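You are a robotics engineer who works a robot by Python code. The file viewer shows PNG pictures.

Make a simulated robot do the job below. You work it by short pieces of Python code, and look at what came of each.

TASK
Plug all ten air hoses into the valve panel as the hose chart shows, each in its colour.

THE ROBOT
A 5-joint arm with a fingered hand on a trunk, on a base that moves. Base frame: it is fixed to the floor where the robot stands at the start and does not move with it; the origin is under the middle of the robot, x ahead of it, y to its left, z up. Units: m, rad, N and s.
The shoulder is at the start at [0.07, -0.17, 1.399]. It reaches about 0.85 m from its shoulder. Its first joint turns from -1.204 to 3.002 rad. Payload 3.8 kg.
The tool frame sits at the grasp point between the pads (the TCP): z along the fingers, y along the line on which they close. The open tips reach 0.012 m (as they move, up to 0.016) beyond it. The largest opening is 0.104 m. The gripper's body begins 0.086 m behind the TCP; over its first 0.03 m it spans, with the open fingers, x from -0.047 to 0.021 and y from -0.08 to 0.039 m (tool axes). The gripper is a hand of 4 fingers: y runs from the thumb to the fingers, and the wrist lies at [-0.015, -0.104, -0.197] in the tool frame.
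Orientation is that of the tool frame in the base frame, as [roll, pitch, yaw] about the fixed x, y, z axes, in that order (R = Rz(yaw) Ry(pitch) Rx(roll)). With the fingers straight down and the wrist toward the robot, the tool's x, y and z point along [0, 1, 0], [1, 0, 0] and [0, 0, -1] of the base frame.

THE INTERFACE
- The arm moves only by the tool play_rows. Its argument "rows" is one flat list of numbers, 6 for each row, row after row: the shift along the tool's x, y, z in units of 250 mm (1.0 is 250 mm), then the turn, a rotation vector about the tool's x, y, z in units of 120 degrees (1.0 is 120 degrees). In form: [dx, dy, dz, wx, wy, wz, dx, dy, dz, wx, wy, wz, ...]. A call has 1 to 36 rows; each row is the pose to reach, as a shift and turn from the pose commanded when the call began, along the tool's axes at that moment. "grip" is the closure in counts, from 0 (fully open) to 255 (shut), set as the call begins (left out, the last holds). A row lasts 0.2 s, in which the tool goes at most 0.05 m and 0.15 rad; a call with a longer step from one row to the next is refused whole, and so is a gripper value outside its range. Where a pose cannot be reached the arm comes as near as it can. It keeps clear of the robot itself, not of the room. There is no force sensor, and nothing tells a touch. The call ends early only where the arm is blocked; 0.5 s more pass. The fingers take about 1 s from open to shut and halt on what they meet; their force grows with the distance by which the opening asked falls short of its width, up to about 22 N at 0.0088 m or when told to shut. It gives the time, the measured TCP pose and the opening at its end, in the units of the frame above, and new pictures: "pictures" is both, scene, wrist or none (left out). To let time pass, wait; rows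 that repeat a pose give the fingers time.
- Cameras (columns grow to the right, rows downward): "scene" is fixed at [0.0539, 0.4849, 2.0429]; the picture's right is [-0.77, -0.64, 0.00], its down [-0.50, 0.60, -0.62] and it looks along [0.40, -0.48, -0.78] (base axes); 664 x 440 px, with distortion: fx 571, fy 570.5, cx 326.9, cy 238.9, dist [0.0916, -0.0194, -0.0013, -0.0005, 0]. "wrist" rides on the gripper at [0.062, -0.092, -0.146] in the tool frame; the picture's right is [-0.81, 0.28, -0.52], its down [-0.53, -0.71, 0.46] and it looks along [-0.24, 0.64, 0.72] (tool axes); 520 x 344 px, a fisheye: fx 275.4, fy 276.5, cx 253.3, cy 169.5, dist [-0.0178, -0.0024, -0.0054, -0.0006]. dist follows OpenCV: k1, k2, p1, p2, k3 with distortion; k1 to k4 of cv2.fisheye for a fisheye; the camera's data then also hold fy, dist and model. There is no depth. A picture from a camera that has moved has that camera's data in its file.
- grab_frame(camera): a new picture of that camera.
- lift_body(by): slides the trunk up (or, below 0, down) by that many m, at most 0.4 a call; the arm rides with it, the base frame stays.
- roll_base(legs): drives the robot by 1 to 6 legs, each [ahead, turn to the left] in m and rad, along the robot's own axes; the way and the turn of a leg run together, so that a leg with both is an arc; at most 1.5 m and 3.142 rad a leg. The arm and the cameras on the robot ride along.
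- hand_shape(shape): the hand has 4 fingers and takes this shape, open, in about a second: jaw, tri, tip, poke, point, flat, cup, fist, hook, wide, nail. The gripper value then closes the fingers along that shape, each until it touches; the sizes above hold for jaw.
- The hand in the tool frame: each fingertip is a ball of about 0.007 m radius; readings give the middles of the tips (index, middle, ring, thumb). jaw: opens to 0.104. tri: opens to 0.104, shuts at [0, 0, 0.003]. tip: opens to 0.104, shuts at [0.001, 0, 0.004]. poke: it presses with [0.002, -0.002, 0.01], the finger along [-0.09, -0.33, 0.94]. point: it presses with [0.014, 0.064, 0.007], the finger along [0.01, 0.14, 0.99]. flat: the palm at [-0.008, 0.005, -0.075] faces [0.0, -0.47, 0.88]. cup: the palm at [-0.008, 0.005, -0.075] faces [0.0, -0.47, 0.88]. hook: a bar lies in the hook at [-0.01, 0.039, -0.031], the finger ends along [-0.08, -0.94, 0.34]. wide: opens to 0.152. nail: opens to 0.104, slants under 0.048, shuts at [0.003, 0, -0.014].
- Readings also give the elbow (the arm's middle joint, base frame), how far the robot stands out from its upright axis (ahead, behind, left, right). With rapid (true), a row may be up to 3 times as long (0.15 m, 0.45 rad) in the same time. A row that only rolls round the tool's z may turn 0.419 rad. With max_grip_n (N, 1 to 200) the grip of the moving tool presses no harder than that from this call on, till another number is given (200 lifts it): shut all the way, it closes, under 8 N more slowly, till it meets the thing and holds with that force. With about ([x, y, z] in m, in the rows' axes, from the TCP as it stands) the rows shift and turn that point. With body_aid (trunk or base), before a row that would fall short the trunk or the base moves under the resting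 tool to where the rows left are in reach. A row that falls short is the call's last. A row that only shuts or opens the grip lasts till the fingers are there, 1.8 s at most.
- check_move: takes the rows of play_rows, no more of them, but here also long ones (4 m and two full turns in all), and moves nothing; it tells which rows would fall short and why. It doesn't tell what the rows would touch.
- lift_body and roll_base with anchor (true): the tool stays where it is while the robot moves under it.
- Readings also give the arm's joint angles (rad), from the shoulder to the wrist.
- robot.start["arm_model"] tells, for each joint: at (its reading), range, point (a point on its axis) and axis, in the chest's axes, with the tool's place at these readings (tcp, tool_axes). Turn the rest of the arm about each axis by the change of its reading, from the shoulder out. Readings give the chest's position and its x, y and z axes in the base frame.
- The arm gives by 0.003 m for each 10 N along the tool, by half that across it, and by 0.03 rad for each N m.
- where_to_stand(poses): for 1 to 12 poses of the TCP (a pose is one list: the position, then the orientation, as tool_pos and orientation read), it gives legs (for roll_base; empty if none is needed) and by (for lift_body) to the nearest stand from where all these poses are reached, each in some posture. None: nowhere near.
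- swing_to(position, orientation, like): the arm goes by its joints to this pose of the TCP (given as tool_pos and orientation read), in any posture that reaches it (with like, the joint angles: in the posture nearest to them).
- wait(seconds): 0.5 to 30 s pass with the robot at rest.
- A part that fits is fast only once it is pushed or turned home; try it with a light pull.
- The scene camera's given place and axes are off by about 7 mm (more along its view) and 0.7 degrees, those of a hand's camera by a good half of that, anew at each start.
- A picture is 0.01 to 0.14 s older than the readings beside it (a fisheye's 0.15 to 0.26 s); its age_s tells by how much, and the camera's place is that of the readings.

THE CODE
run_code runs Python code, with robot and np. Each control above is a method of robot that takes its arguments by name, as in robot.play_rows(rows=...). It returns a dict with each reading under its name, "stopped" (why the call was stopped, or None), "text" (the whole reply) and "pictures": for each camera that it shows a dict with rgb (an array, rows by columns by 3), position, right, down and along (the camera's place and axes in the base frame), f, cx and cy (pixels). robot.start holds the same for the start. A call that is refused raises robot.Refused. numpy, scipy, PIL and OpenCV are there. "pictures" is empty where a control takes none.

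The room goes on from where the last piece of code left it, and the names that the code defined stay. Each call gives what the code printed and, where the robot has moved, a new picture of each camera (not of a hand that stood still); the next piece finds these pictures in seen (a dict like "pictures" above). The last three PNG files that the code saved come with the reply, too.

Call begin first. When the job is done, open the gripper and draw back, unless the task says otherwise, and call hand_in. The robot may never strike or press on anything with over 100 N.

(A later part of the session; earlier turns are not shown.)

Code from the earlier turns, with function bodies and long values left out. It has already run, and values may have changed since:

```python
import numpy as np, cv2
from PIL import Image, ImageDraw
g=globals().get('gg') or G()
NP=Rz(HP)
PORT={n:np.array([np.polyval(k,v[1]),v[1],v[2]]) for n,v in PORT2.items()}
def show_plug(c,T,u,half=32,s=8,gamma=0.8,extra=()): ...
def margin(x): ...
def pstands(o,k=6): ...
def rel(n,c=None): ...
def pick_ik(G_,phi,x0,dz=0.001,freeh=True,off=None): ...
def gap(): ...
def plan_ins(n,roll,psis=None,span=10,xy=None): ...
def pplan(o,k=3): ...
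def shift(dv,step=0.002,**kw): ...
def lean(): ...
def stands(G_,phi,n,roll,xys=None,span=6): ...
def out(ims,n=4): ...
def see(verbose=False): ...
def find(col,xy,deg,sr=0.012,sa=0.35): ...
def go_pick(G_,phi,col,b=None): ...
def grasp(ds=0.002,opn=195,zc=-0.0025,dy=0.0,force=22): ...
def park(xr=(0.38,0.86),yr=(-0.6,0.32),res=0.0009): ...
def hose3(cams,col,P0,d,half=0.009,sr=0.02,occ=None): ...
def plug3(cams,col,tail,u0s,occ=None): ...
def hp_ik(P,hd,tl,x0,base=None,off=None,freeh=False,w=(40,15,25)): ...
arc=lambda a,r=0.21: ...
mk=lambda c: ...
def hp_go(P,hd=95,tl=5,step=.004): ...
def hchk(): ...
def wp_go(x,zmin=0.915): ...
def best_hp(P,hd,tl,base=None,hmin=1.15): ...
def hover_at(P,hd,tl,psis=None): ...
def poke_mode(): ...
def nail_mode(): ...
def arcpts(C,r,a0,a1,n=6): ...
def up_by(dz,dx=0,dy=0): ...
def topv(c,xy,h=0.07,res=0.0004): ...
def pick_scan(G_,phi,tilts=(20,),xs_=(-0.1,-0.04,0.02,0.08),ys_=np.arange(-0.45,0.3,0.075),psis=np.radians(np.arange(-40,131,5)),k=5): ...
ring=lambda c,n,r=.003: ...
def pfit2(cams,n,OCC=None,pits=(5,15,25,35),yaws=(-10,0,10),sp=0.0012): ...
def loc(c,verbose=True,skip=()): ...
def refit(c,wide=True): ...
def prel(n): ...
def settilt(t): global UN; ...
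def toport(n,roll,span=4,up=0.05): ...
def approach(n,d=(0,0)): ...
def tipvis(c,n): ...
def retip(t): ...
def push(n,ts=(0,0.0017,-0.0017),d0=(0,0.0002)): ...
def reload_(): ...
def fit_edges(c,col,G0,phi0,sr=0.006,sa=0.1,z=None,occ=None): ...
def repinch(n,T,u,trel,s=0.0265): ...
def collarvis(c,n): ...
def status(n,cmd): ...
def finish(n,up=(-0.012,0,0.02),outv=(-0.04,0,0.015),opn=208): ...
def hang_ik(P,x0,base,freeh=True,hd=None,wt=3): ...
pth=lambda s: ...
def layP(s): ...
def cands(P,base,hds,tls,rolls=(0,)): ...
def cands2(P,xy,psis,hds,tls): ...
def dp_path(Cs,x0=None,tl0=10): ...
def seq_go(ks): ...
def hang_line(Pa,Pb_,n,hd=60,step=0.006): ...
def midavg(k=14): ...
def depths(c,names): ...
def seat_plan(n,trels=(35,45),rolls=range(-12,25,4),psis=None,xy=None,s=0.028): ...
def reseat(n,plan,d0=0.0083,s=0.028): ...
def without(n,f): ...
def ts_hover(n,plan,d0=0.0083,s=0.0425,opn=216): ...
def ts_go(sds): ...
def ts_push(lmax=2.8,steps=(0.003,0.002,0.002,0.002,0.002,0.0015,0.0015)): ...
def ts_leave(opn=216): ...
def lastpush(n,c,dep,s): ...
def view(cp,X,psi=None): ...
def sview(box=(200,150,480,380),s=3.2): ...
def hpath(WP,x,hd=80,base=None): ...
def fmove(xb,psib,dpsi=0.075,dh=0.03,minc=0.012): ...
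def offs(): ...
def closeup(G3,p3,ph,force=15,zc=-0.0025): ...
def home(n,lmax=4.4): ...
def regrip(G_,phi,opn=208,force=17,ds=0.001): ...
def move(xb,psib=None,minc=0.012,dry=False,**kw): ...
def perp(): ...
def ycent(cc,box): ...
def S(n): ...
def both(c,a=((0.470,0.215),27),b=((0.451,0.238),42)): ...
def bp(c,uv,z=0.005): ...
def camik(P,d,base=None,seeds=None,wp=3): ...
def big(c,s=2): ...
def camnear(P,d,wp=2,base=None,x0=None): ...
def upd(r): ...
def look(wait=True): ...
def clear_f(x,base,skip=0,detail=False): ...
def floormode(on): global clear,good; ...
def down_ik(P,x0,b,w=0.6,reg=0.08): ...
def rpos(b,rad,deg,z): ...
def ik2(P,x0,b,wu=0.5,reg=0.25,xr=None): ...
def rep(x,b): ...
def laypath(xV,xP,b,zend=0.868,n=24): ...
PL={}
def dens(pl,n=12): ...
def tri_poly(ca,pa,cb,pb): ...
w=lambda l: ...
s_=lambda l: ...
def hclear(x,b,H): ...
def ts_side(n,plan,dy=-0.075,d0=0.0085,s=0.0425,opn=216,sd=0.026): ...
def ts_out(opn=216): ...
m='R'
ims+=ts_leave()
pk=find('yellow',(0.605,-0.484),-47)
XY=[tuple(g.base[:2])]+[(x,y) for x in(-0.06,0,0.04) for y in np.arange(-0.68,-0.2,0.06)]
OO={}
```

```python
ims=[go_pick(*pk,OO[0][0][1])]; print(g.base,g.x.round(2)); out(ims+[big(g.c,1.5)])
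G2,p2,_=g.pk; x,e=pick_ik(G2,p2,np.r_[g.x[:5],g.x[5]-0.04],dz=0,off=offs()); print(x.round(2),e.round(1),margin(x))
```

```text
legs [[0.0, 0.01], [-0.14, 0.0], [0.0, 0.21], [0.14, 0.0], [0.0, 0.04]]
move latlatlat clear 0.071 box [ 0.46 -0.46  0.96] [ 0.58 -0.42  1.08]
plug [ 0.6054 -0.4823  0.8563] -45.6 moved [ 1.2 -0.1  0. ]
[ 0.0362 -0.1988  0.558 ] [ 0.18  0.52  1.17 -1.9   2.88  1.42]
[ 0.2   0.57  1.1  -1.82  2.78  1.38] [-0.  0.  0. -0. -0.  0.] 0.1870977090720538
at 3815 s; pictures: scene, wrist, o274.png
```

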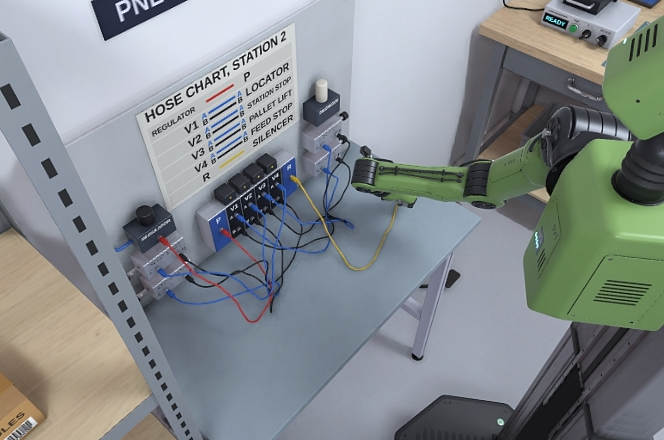

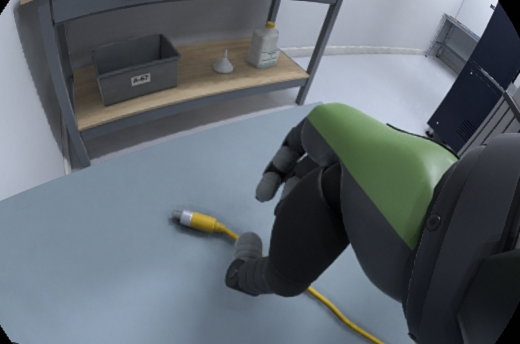

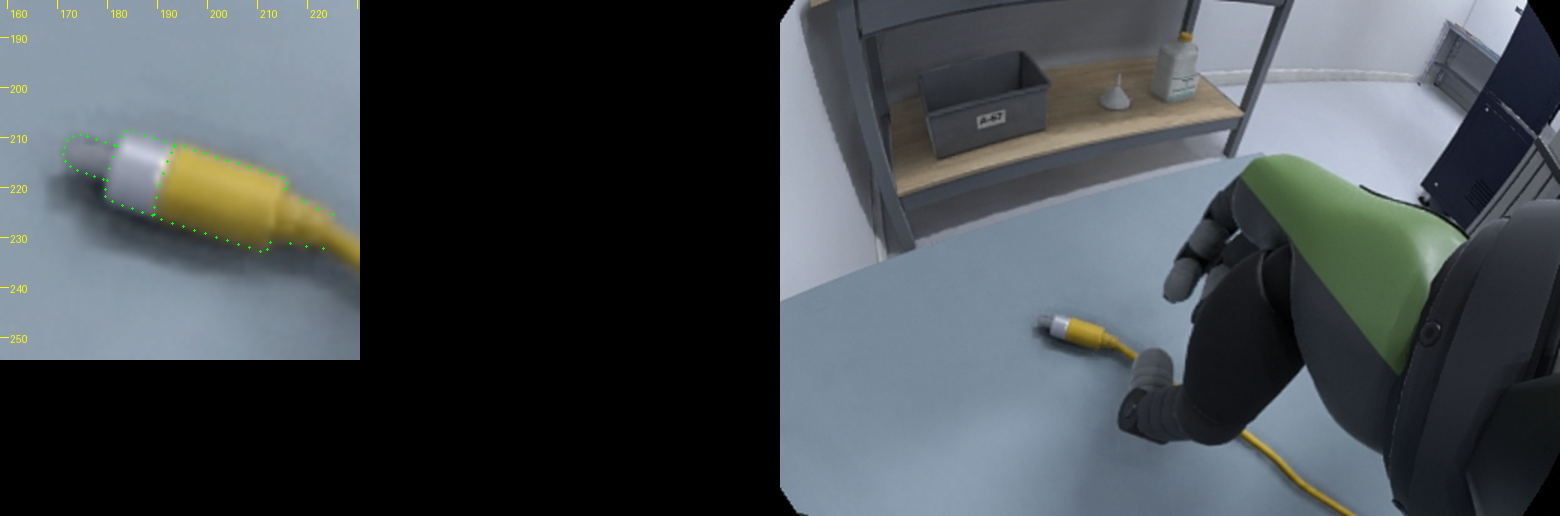

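```python
ims=grasp(ds=0.001,opn=198,force=15,back=0); out(ims)
for roll in (0,5): o=plan_ins('SIL',roll,span=4); pplan(o,2)
```

```text
refit [0.4 0.4 0. ] 2.6
down [-0.  -0.   0.   0.2  1.8 -0.1] [0.8576, 0.8595]
shut idx [  4.4   8.9 -15.6] th [  3.4 -11.8 -15.5] gap 20.7 G [  3.   -3.  -13.5] tilt 19.3 yaw 2.1 tip [27.6 -2.  -4.9]
priors [  2.7  -3.8 -13.6] [  2.7  -3.4 -13. ]
up idx [  4.2   9.4 -15.1] th [  3.  -13.9 -16.3] gap 23.4 G [  3.2  -3.5 -13.5] tilt 21.0 yaw -0.3 tip [27.4 -3.6 -4.2]
1.1 0.66 [ 0.3331  0.7813  1.2928 -1.7056  2.093   1.4635] (-4, -0.0, 1.2, 0.015)
1.43 0.7 [ 0.2839  0.7965  1.2556 -1.6663  2.136   1.482 ] (-6, -1.7, -0.6, 0.015)
0.97 0.59 [ 0.4178  0.7133  1.2838 -1.6927  2.0381  1.4596] (1, 5.0, 6.1, 0.015)
1.33 0.63 [ 0.3666  0.7298  1.2437 -1.6423  2.0824  1.482 ] (0, 3.4, 4.5, 0.015)
at 3825 s; pictures: scene, wrist, o275.png
```

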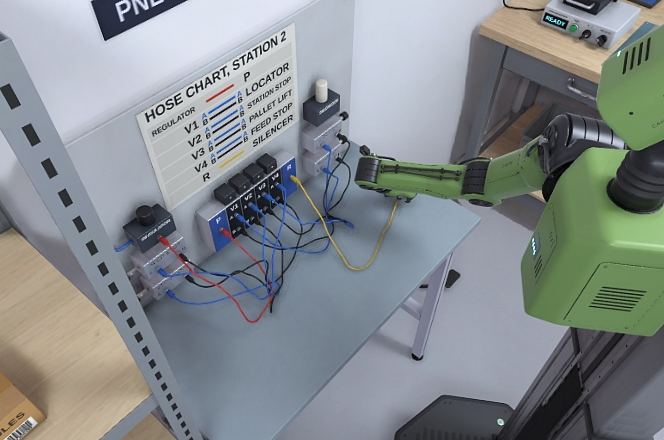

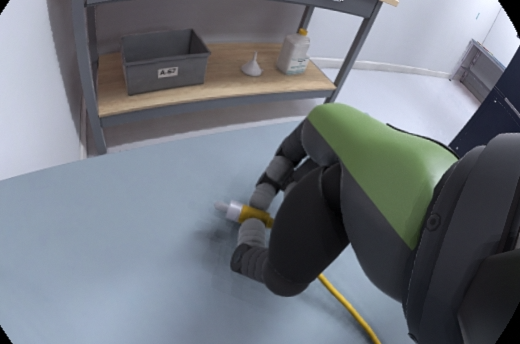

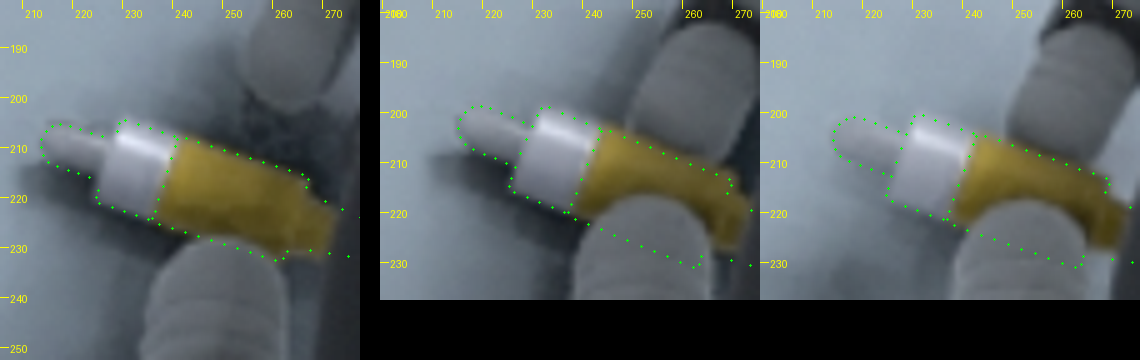

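```python
g.via=None; n='SIL'; ims=toport(n,5,span=3); out(ims)
```

```text
0.99 0.59 [ 0.414   0.7119  1.2808 -1.6837  2.0374  1.4622] (1, 5.0, 6.1, 0.015)
move alttla clear 0.092 box [ 0.61 -0.47  0.98] [ 0.65 -0.41  1.1 ]
loc: no ports
hand G [  2.8  -2.4 -11.7] tilt 21.2 yaw -1.3 tip [27.  -2.9 -2.4]
tip [-45.    0.3  -2.6] axis [ 1.3 -0.4] gap 21.6
final roll 6.8 clear 0.017 err 0.00 elbow 1.21
loc: no ports
hand G [  2.8  -2.3 -11.8] tilt 20.9 yaw -0.9 tip [27.1 -2.7 -2.5]
loc: no ports
hand G [  2.9  -2.4 -11.6] tilt 20.5 yaw -0.3 tip [27.2 -2.5 -2.5]
loc: no ports
tip [-3.2 -0.3 -0.5] axis [-0.2 -0.1] gap 21.8
at 3840 s; pictures: scene, wrist, o276.png
```

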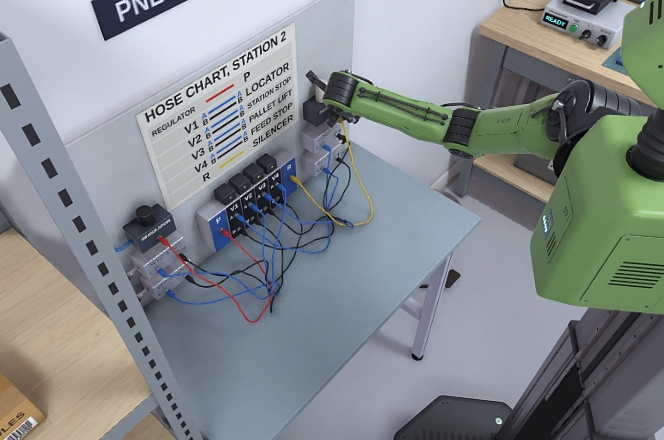

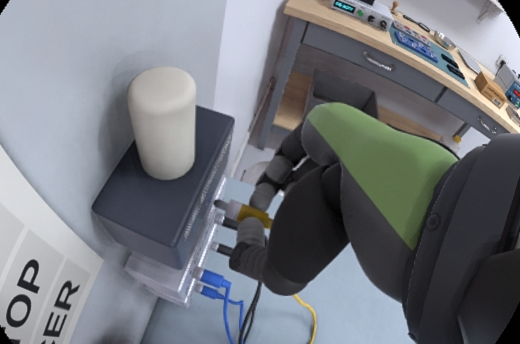

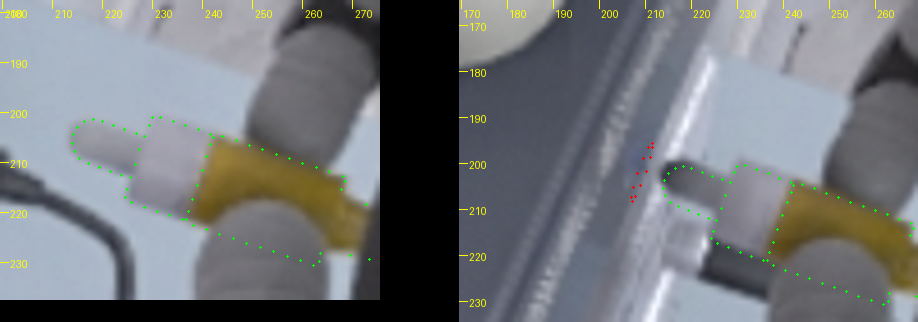

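```python
g.u0=g.uh.copy(); ims,ok=push(n,ts=(-0.0012,0.0005,-0.0028),d0=(0.0003,0.0005)); print(ok)
if ok: ims+=finish(n)
out(ims)
```

```text
cmd 3.8 hand [2.8 0.8 0.5] slip 0.8 side 0.0 depth 2.1 lean 0.6 gap 21.0
cmd 6.3 hand [ 4.2 -0.8  0.1] slip 0.8 side 0.0 depth 3.5 lean 1.1 gap 20.5
pivot roll 6.3 -> 6.8
cmd 9.3 hand [ 6.   0.4 -0.5] slip 1.7 side 0.5 depth 4.2 lean 1.2 gap 19.4
cmd 12.3 hand [7.  0.3 0.3] slip 2.3 side -0.5 depth 4.7 lean 2.1 gap 19.4
cmd 14.3 hand [7.8 1.4 0.4] slip 2.0 side -0.5 depth 5.8 lean 2.6 gap 19.4
cmd 16.3 hand [11.3  0.9  1. ] slip 1.7 side -0.5 depth 9.5 lean 1.8 gap 19.7
cmd 18.3 hand [11.5  0.8  0.4] slip 2.0 side 0.0 depth 9.5 lean 2.6 gap 19.7
cmd 20.1 hand [12.2  1.1  1.4] slip 2.5 side -0.5 depth 9.7 lean 3.3 gap 19.7
True
cmd 10.0 hand [9.4 2.3 1.5] slip 0.5 side -0.5 depth 8.9 lean 0.2 gap 19.6
loc: no ports
SIL depth 9.0 mm
at 3860 s; pictures: scene, wrist, o277.png
```

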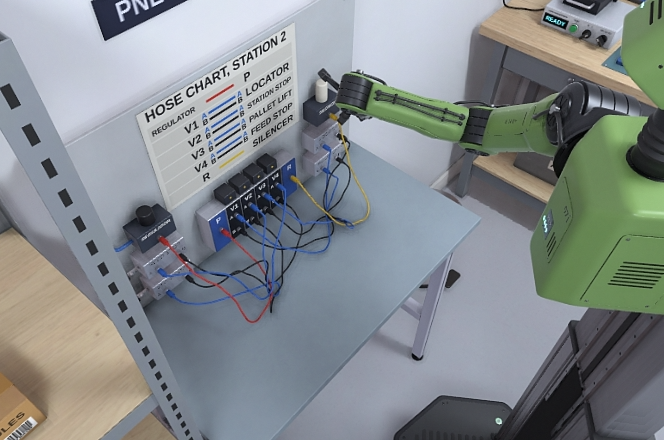

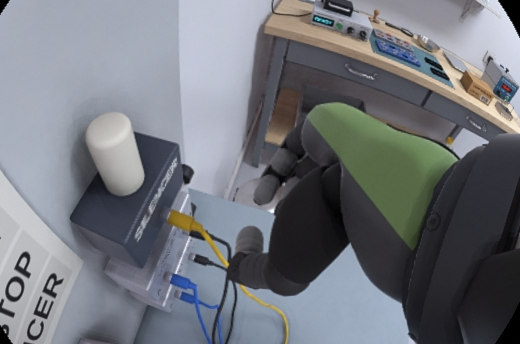

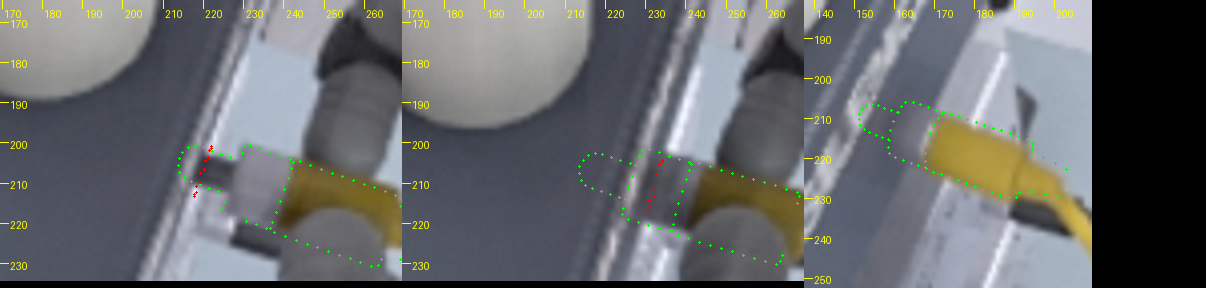

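```python
m='SIL'; PL[m]=seat_plan(m,trels=(25,35,45),rolls=range(-24,25,4),s=0.0425,psis=np.radians(np.arange(14,70,2))); print([(round(float(a[0]),1),round(float(a[1]),2),a[3],a[4],float(a[5])) for a in PL[m][:3]])
ims=ts_hover(m,PL[m][0],d0=0.009); ims+=ts_go((0.026,0.012)); out(ims[-1:]+[big(g.c,1.4)])
```

```text
[(0.6, 0.59, 35, 8, 0.0268), (0.6, 0.56, 35, 8, 0.0273), (0.6, 0.59, 45, 12, 0.0286)]
move tal clear 0.040 box [ 0.72 -0.41  1.14] [ 0.73 -0.4   1.15]
loc: no ports
{'SIL': np.float64(8.8)}
loc: no ports
loc: no ports
pinch pt [-4.  -1.5 -3.8] mid [  3.2  -0.8 -13.9] clear 0.038 {'SIL': np.float64(9.3)}
at 3867 s; pictures: scene, wrist, o278.png
```

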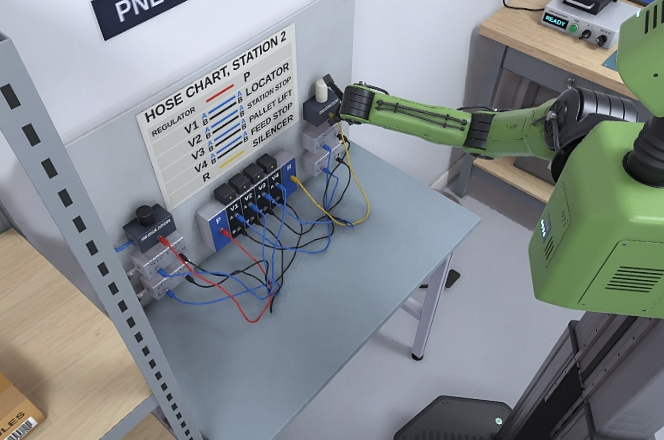

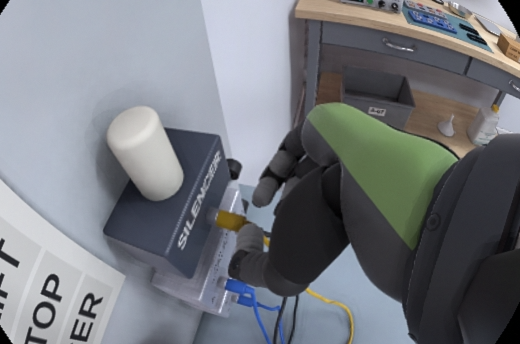

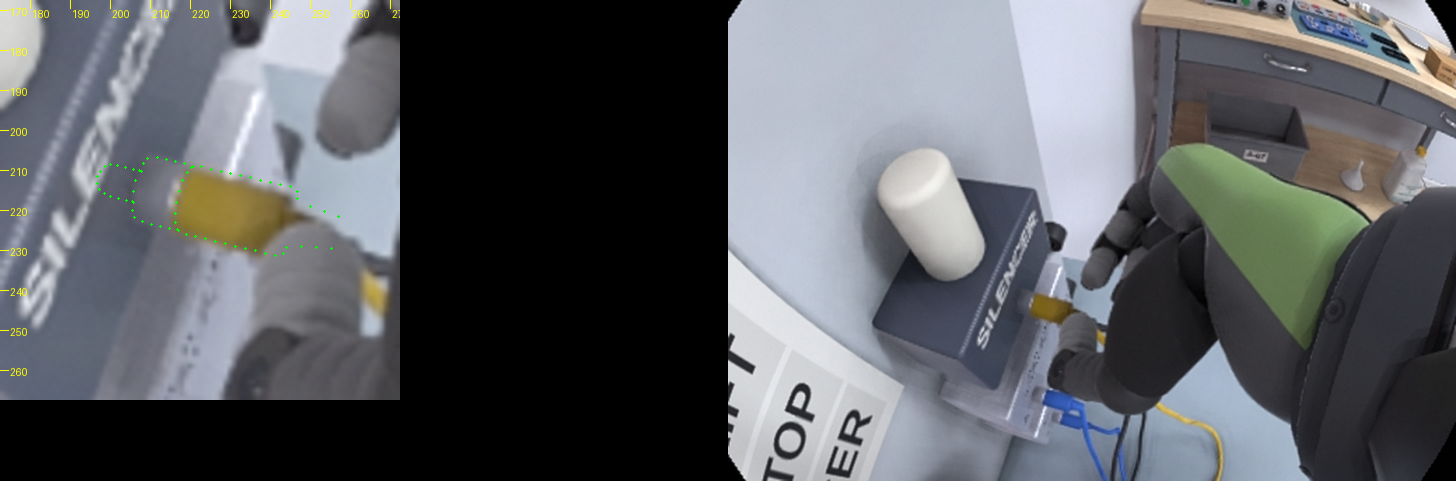

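```python
ims=ts_go((0.0,)); ims+=ts_push(lmax=2.5)
shift((-(lean()-g.l0)*0.0028,0,0)); c=see(); print('relaxed',depths(c,['SIL']),round(lean()-g.l0,1))
for k in range(2):
    shift((-0.002,0,0)); c=see(); print('pull',depths(c,['SIL']),'lean',round(lean()-g.l0,1),'hand',(rel('SIL')[0]*1000).round(1),round(gap()*1000,1))
    if lean()-g.l0<-1.0: break
ims.append(show_plug(c,PORT['SIL']+NP[:,0]*.009,NP[:,0],half=50,s=4,gamma=.7)); out(ims)
```

```text
loc: no ports
pinch pt [  1.7  -0.  -14. ] mid [  3.2  -0.8 -13.9] clear 0.038 {'SIL': np.float64(10.4)}
idx [  3.9   5.9 -13.3] th [  2.2  -8.9 -15.9] gap 15.1 {'SIL': np.float64(9.5)} lean 0.5
cmd 3.0 hand [ 8.5 -0.2 -0.5] depth 10.1 lean 1.5 gap 15.7
cmd 5.0 hand [ 8.3 -0.5  0.2] depth 10.0 lean 1.9 gap 15.7
cmd 7.0 hand [ 8.5 -0.6  0.2] depth 9.9 lean 2.7 gap 15.7
relaxed {'SIL': np.float64(10.1)} 0.5
pull {'SIL': np.float64(9.9)} lean -0.1 hand [6.7 1.  0.6] 14.7
pull {'SIL': np.float64(9.2)} lean -0.7 hand [ 5.8  0.4 -0.3] 14.4
at 3879 s; pictures: scene, wrist, o279.png
```

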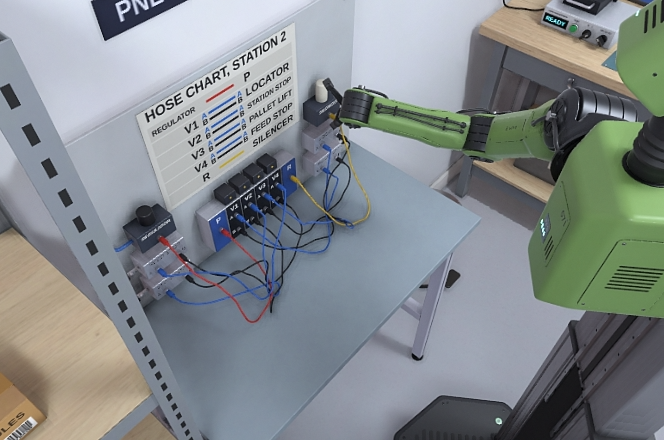

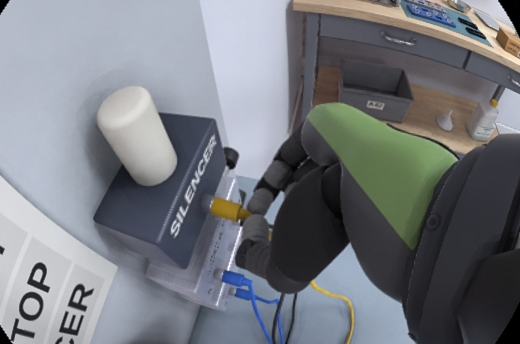

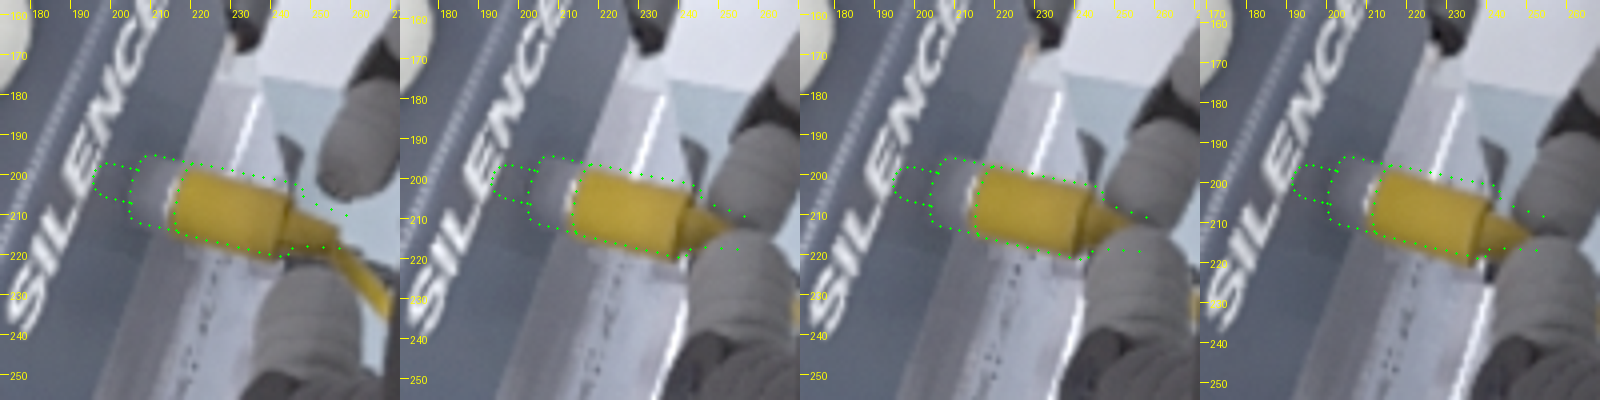

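```python
for st in (0.003,0.003,0.002,0.002):
    shift((st,st*.05,st*.1)); c=see(); L=lean()-g.l0; print(depths(c,['SIL']),round(L,1))
    if L>2.2: break
ims=ts_leave(); out(ims+[big(g.c,1.4)])
```

```text
{'SIL': np.float64(9.9)} 0.4
{'SIL': np.float64(9.2)} 1.7
{'SIL': np.float64(9.8)} 2.1
{'SIL': np.float64(10.6)} 3.1
loc: no ports
loc: no ports
pinch pt [-15.7  -0.2   9.9] mid [  2.8  -0.2 -14.6] clear 0.038 {'SIL': np.float64(9.9)}
loc: no ports
{'LOCB': np.float64(5.3), 'LOCA': np.float64(9.0), 'SIL': np.float64(9.2)}
at 3891 s; pictures: scene, wrist, o280.png
```

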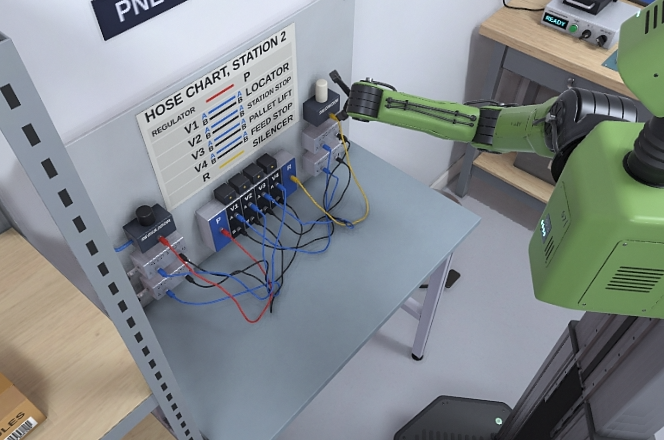

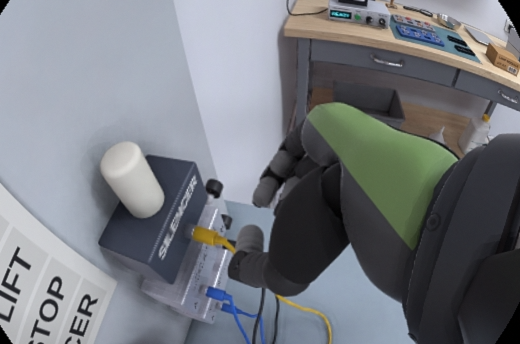

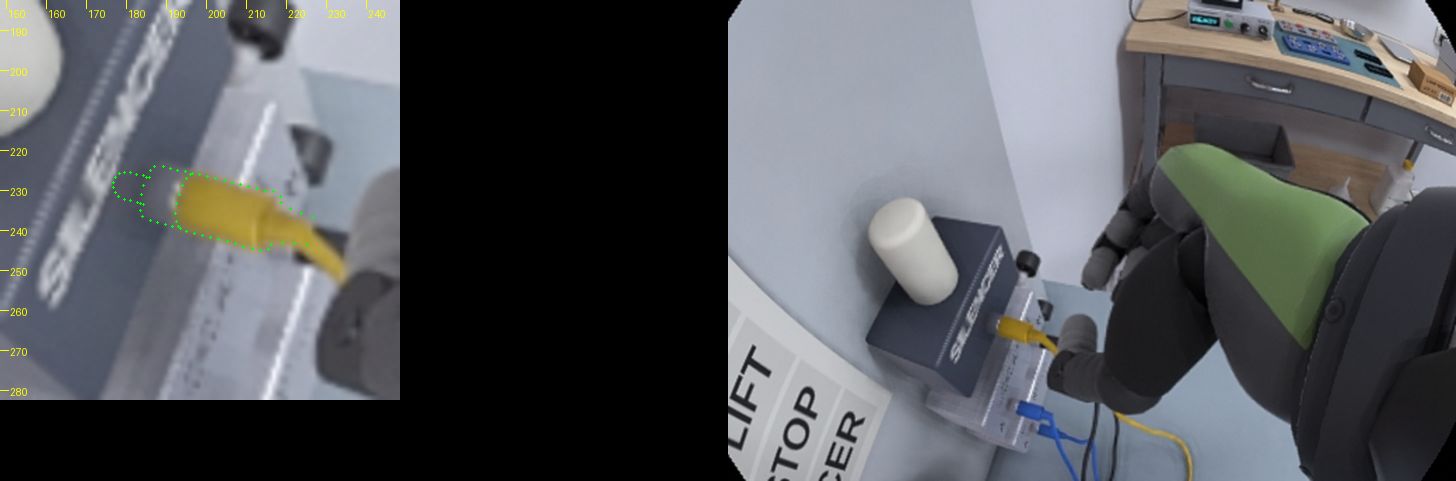

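```python
g.sp,g.sr=0.03,0.1; up_by(0.01,-0.05,0)
def plugtiles(c,names,s=3.2): 
    o=[]
    for m in names:
        im=show_plug(c,PORT[m]+NP[:,0]*.009,NP[:,0],half=36,s=s,gamma=.7); ImageDraw.Draw(im).text((100,im.size[1]-14),m,fill='red'); o.append(im)
    return o
hover_at(np.array([0.665,-0.44,1.10]),0,35,psis=np.arange(0.4,1.0,0.05)); c=see(True); nn=['SIL','LOCA','LOCB','PALA','PALB','R']; print(depths(c,nn)); out(plugtiles(c,nn[:5]),5); big(c,2).save('cur_w.png')
```

```text
hover 0.55 [-0.07  0.86  1.88 -1.76  2.42  1.45] [ 0. -0.  0. -0.]
move alt clear 0.069 box [ 0.67 -0.44  1.1 ] [ 0.68 -0.41  1.13]
loc: no ports
{'SIL': np.float64(11.0), 'LOCA': np.float64(9.6), 'LOCB': np.float64(9.6), 'PALA': np.float64(9.2), 'PALB': np.float64(9.0)}
at 3895 s; pictures: scene, wrist, o281.png, cur_w.png
```

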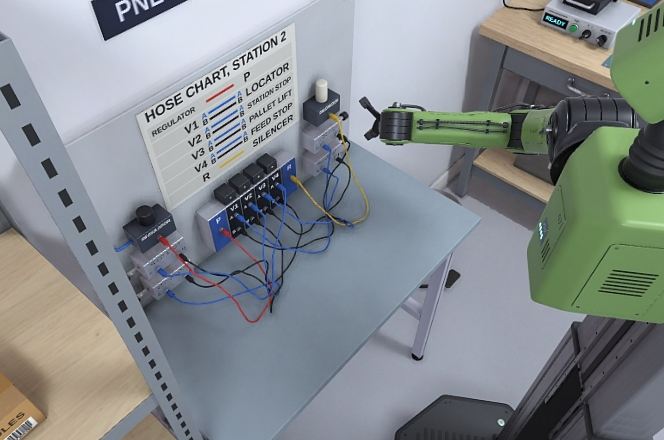

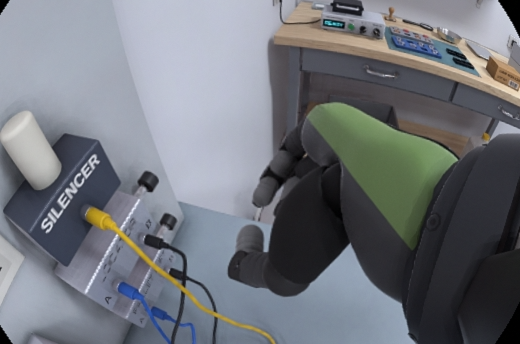

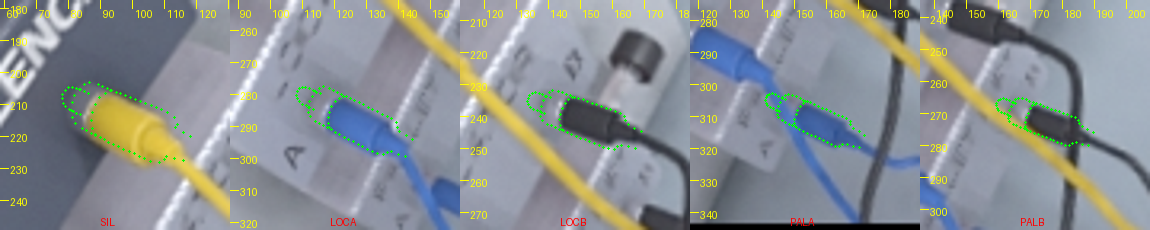

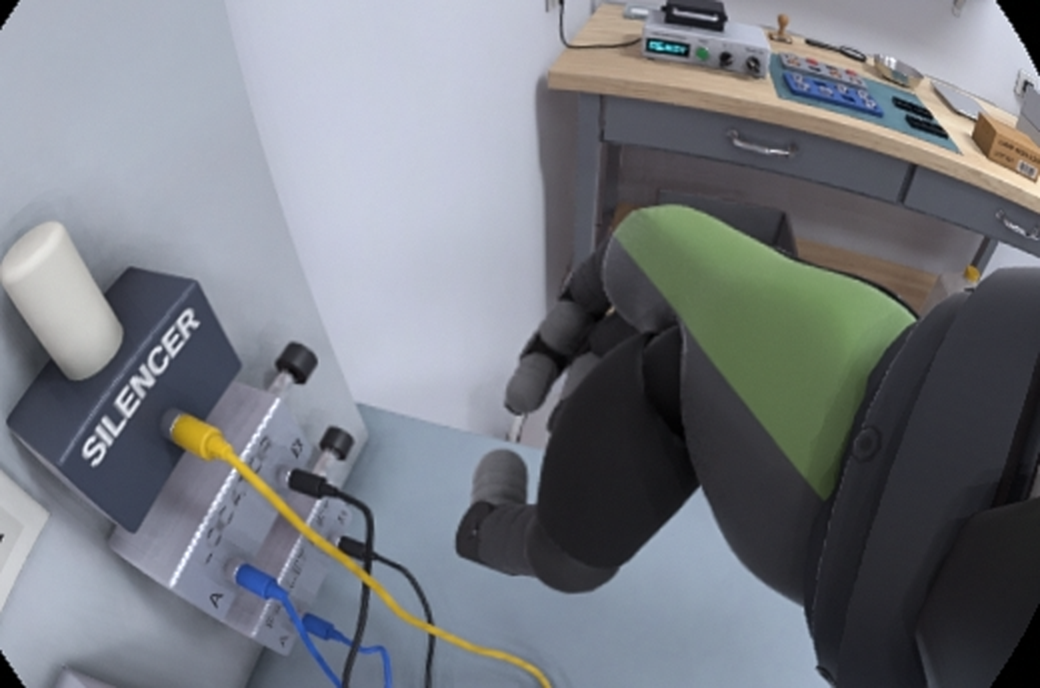

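```python
up_by(0.03,-0.01,0)
hover_at(np.array([0.69,-0.25,1.09]),0,35,psis=np.arange(0.5,1.2,0.05)); c=see(True); nn=['R','V4A','V4B','V3A','V3B']; print(depths(c,nn+['V2A','V2B'])); t1=plugtiles(c,nn)
hover_at(np.array([0.69,-0.12,1.09]),0,35,psis=np.arange(0.6,1.4,0.05)); c=see(True); nn=['V2A','V2B','V1A','V1B','P']; print(depths(c,nn+['V3A','V3B'])); out(t1+plugtiles(c,nn),5); big(c,2).save('cur_w.png')
```

```text
hover 0.95 [-0.15  0.83  1.77 -1.89  2.75  1.48] [ 0.  -0.1 -1.2 -0.1]
move latlat clear 0.079 box [ 0.64 -0.46  1.09] [ 0.69 -0.25  1.15]
loc: no ports
{'R': np.float64(9.7), 'V4A': np.float64(9.7), 'V4B': np.float64(9.7), 'V3A': np.float64(9.5)}
hover 1.15 [-0.02  0.79  1.66 -1.98  2.75  1.48] [0.  0.4 0.5 3.1]
move alt clear 0.104 box [ 0.69 -0.25  1.09] [ 0.69 -0.12  1.09]
loc: no ports
{'V2A': np.float64(8.5), 'V2B': np.float64(8.9), 'V1A': np.float64(8.6), 'V1B': np.float64(8.5), 'P': np.float64(8.5), 'V3A': np.float64(8.1), 'V3B': np.float64(8.5)}
at 3906 s; pictures: scene, wrist, o282.png, cur_w.png
```

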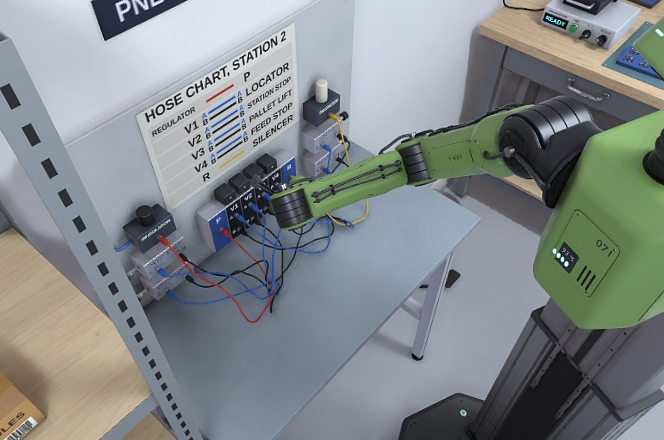

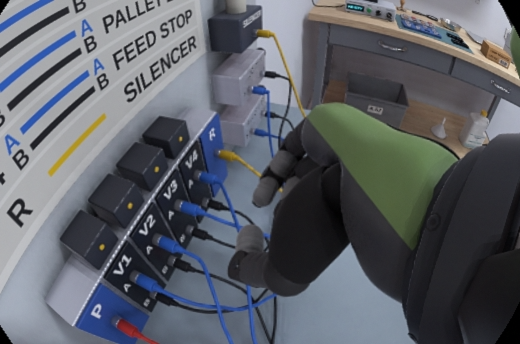

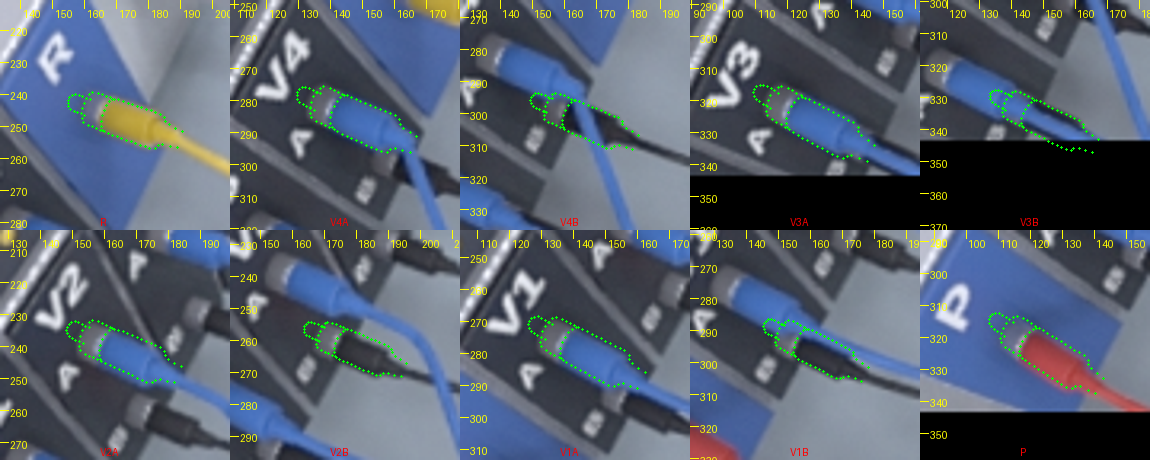

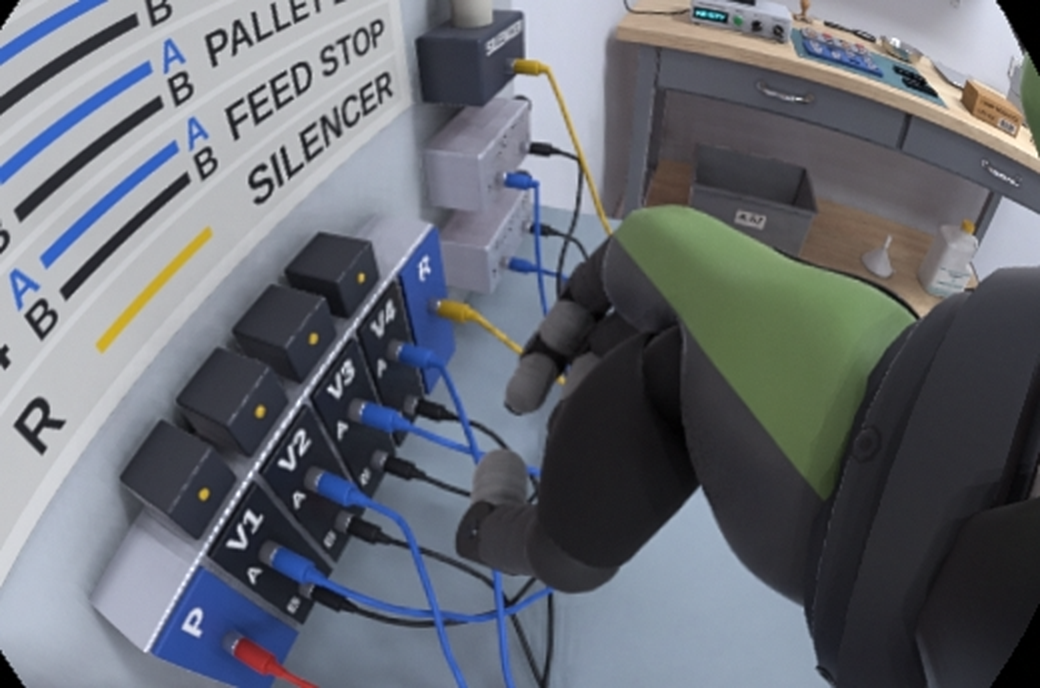

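```python
nn=['P','V1A','V1B','V2A','V2B','V3A','V3B','V4A','V4B']; R_=[]; tl_=[]
for P in [(0.69,-0.07,1.07),(0.69,-0.04,1.06),(0.685,-0.02,1.08)]:
    hover_at(np.array(P),5,30,psis=np.arange(0.8,1.6,0.05))
    for k in range(2):
        c=see(False); d=depths(c,nn); R_.append([d.get(m,np.nan) for m in nn])
    tl_+=plugtiles(c,['V1B','V2B'],4)
print(nn); print(np.array(R_)); out(tl_,6); big(c,2).save('cur_w.png')
```

```text
hover 1.25 [-0.    0.77  1.55 -1.94  2.77  1.48] [ 0.  -0.3 -3.7 -0.1]
move tal clear 0.093 box [ 0.68 -0.09  1.07] [ 0.69 -0.06  1.09]
hover 1.3 [ 0.03  0.76  1.48 -1.93  2.79  1.48] [ 0.  -0.2 -2.8 -0. ]
move lta clear 0.087 box [ 0.69 -0.07  1.06] [ 0.69 -0.04  1.07]
hover 1.3 [ 0.05  0.76  1.55 -1.98  2.74  1.48] [ 0.   0.2 -2.4  2.8]
move alt clear 0.105 box [ 0.69 -0.02  1.08] [ 0.69 -0.02  1.08]
['P', 'V1A', 'V1B', 'V2A', 'V2B', 'V3A', 'V3B', 'V4A', 'V4B']
[[ 8.6  8.5  8.8  8.9  9.   8.5  9.   9.   8.7]
 [ 8.9  9.   9.   9.1  9.2  8.1  9.   9.1  8.9]
 [ 9.4  9.7  9.8  9.9  9.9  9.3  9.5 10.   9.9]
 [ 9.5  9.4  9.9 10.1 10.1  9.5  9.6 10.  10.3]
 [ 9.4  8.9  9.6  9.5  9.7  9.   9.3  9.8 10.2]
 [ 9.3  9.5  9.6  9.5  9.7  9.1  9.3  9.8 10.1]]
at 3914 s; pictures: scene, wrist, o283.png, cur_w.png
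```

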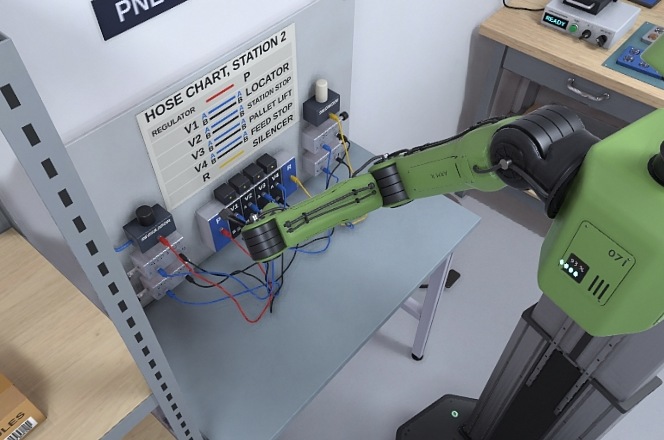

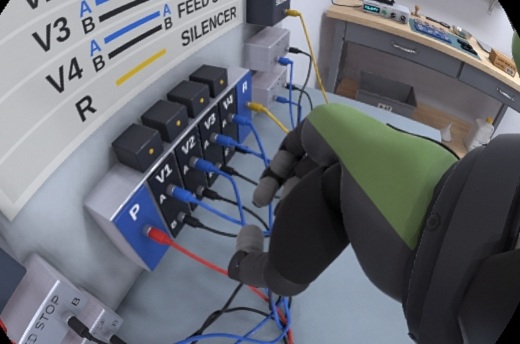

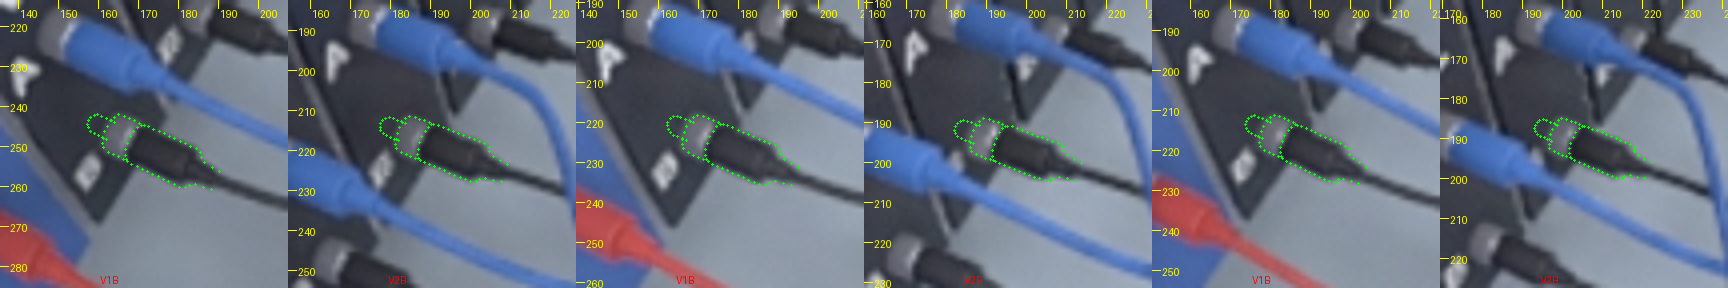

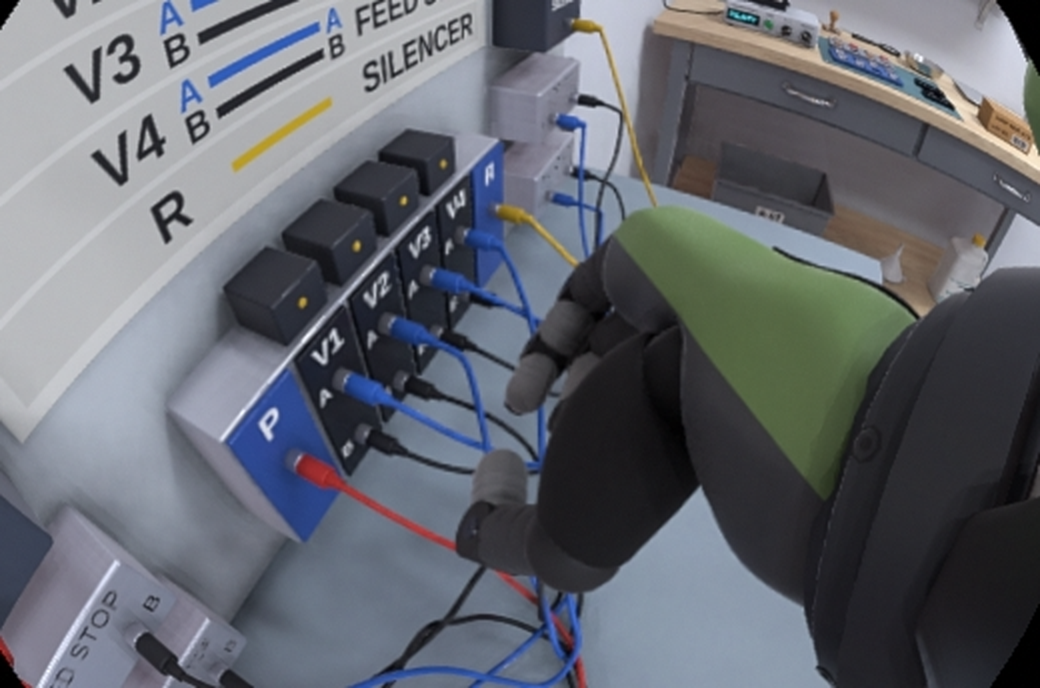

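```python
m='V3A'; PL[m]=seat_plan(m,trels=(25,35,45),rolls=range(-24,25,4),s=0.0425,psis=np.radians(np.arange(24,90,2))); print([(round(float(a[0]),1),round(float(a[1]),2),a[3],a[4],float(a[5])) for a in PL[m][:3]])
ims=ts_hover(m,PL[m][0],d0=0.0088); print(depths(g.c,['V2A','V3A','V4A','R'])); ims+=ts_go((0.026,0.012)); print(depths(g.c,['V2A','V3A','V4A','R'])); out(ims[-1:]+[big(g.c,1.4)])
```

```text
[(1.7, 1.01, 25, 8, 0.0081), (1.7, 1.05, 35, 8, 0.0078), (1.8, 1.08, 35, 8, 0.0072)]
move ltalta clear 0.040 box [ 0.69 -0.19  1.04] [ 0.74 -0.02  1.07]
loc: no ports
{'V3A': np.float64(9.2)}
{'V2A': np.float64(9.3), 'V3A': np.float64(9.2), 'V4A': np.float64(9.4), 'R': np.float64(9.5)}
loc: no ports
loc: no ports
pinch pt [-3.2  0.  -3.7] mid [  2.8  -0.2 -14.6] clear 0.014 {'V3A': np.float64(9.7)}
{'V2A': np.float64(9.8), 'V3A': np.float64(9.7), 'V4A': np.float64(10.0), 'R': np.float64(9.9)}
at 3925 s; pictures: scene, wrist, o284.png
```

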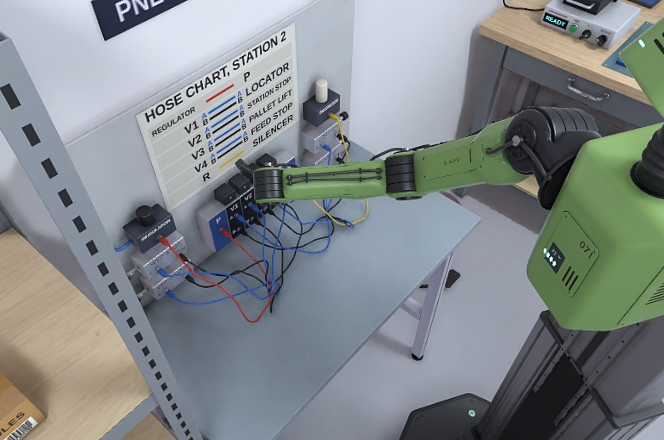

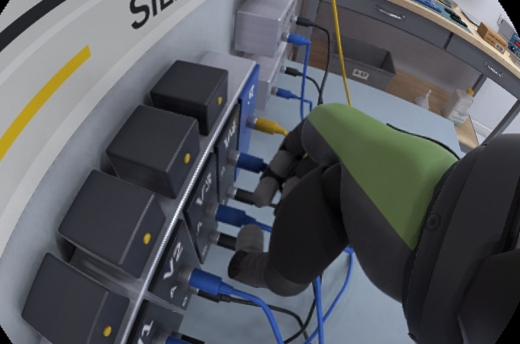

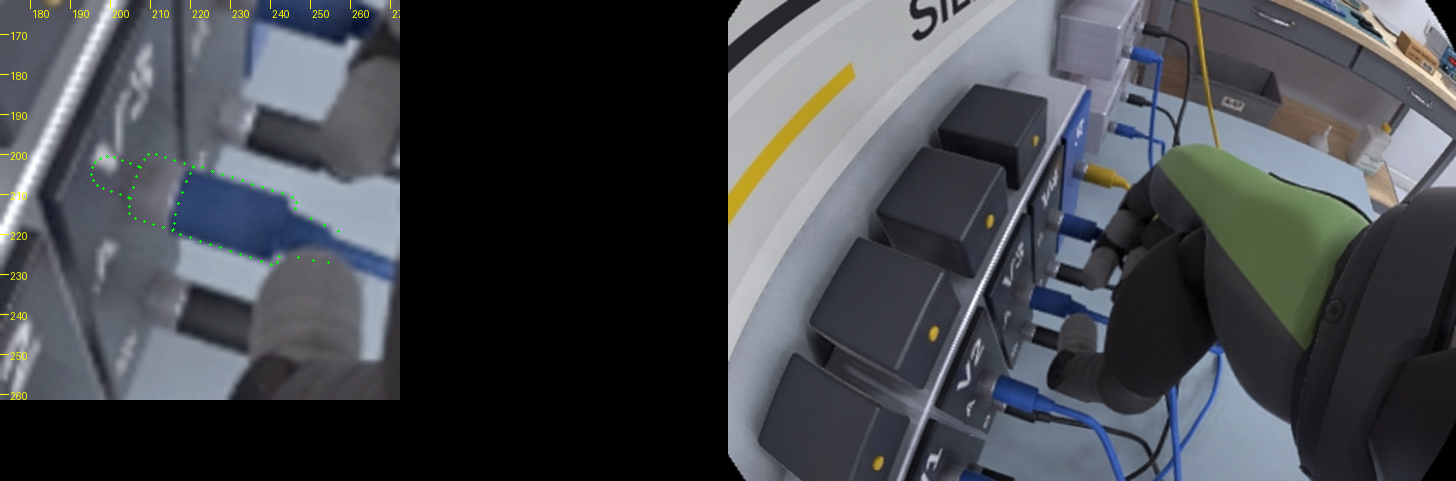

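```python
ims=ts_go((0.0,)); ims+=ts_push(lmax=2.3); ims+=ts_leave(); out(ims)
```

```text
loc: no ports
pinch pt [  2.4  -0.7 -13.2] mid [  2.8  -0.2 -14.6] clear 0.007 {'V3A': np.float64(9.3)}
idx [  3.7   5.  -13.6] th [  0.9  -9.3 -15.8] gap 14.7 {'V3A': np.float64(9.9)} lean 0.3
cmd 3.0 hand [ 9.4 -0.6  0.4] depth 10.0 lean 1.1 gap 14.7
cmd 5.0 hand [ 9.2 -0.7 -0.1] depth 9.2 lean 1.7 gap 14.7
cmd 7.0 hand [ 9.9 -0.6 -0.8] depth 9.3 lean 2.2 gap 14.7
cmd 9.0 hand [ 9.9 -1.4  0.4] depth 9.3 lean 2.9 gap 14.7
loc: no ports
loc: no ports
pinch pt [-10.7  -0.7  13.1] mid [  2.9  -0.7 -14. ] clear 0.017 {'V3A': np.float64(10.0)}
loc: no ports
{'V2B': np.float64(10.2), 'V3B': np.float64(10.1), 'V4B': np.float64(10.2), 'V2A': np.float64(10.2), 'V4A': np.float64(10.4), 'LOCB': np.float64(10.5), 'LOCA': np.float64(10.5), 'PALB': np.float64(10.8), 'PALA': np.float64(10.6), 'R': np.float64(10.4), 'V3A': np.float64(10.4)}
at 3943 s; pictures: scene, wrist, o285.png
```

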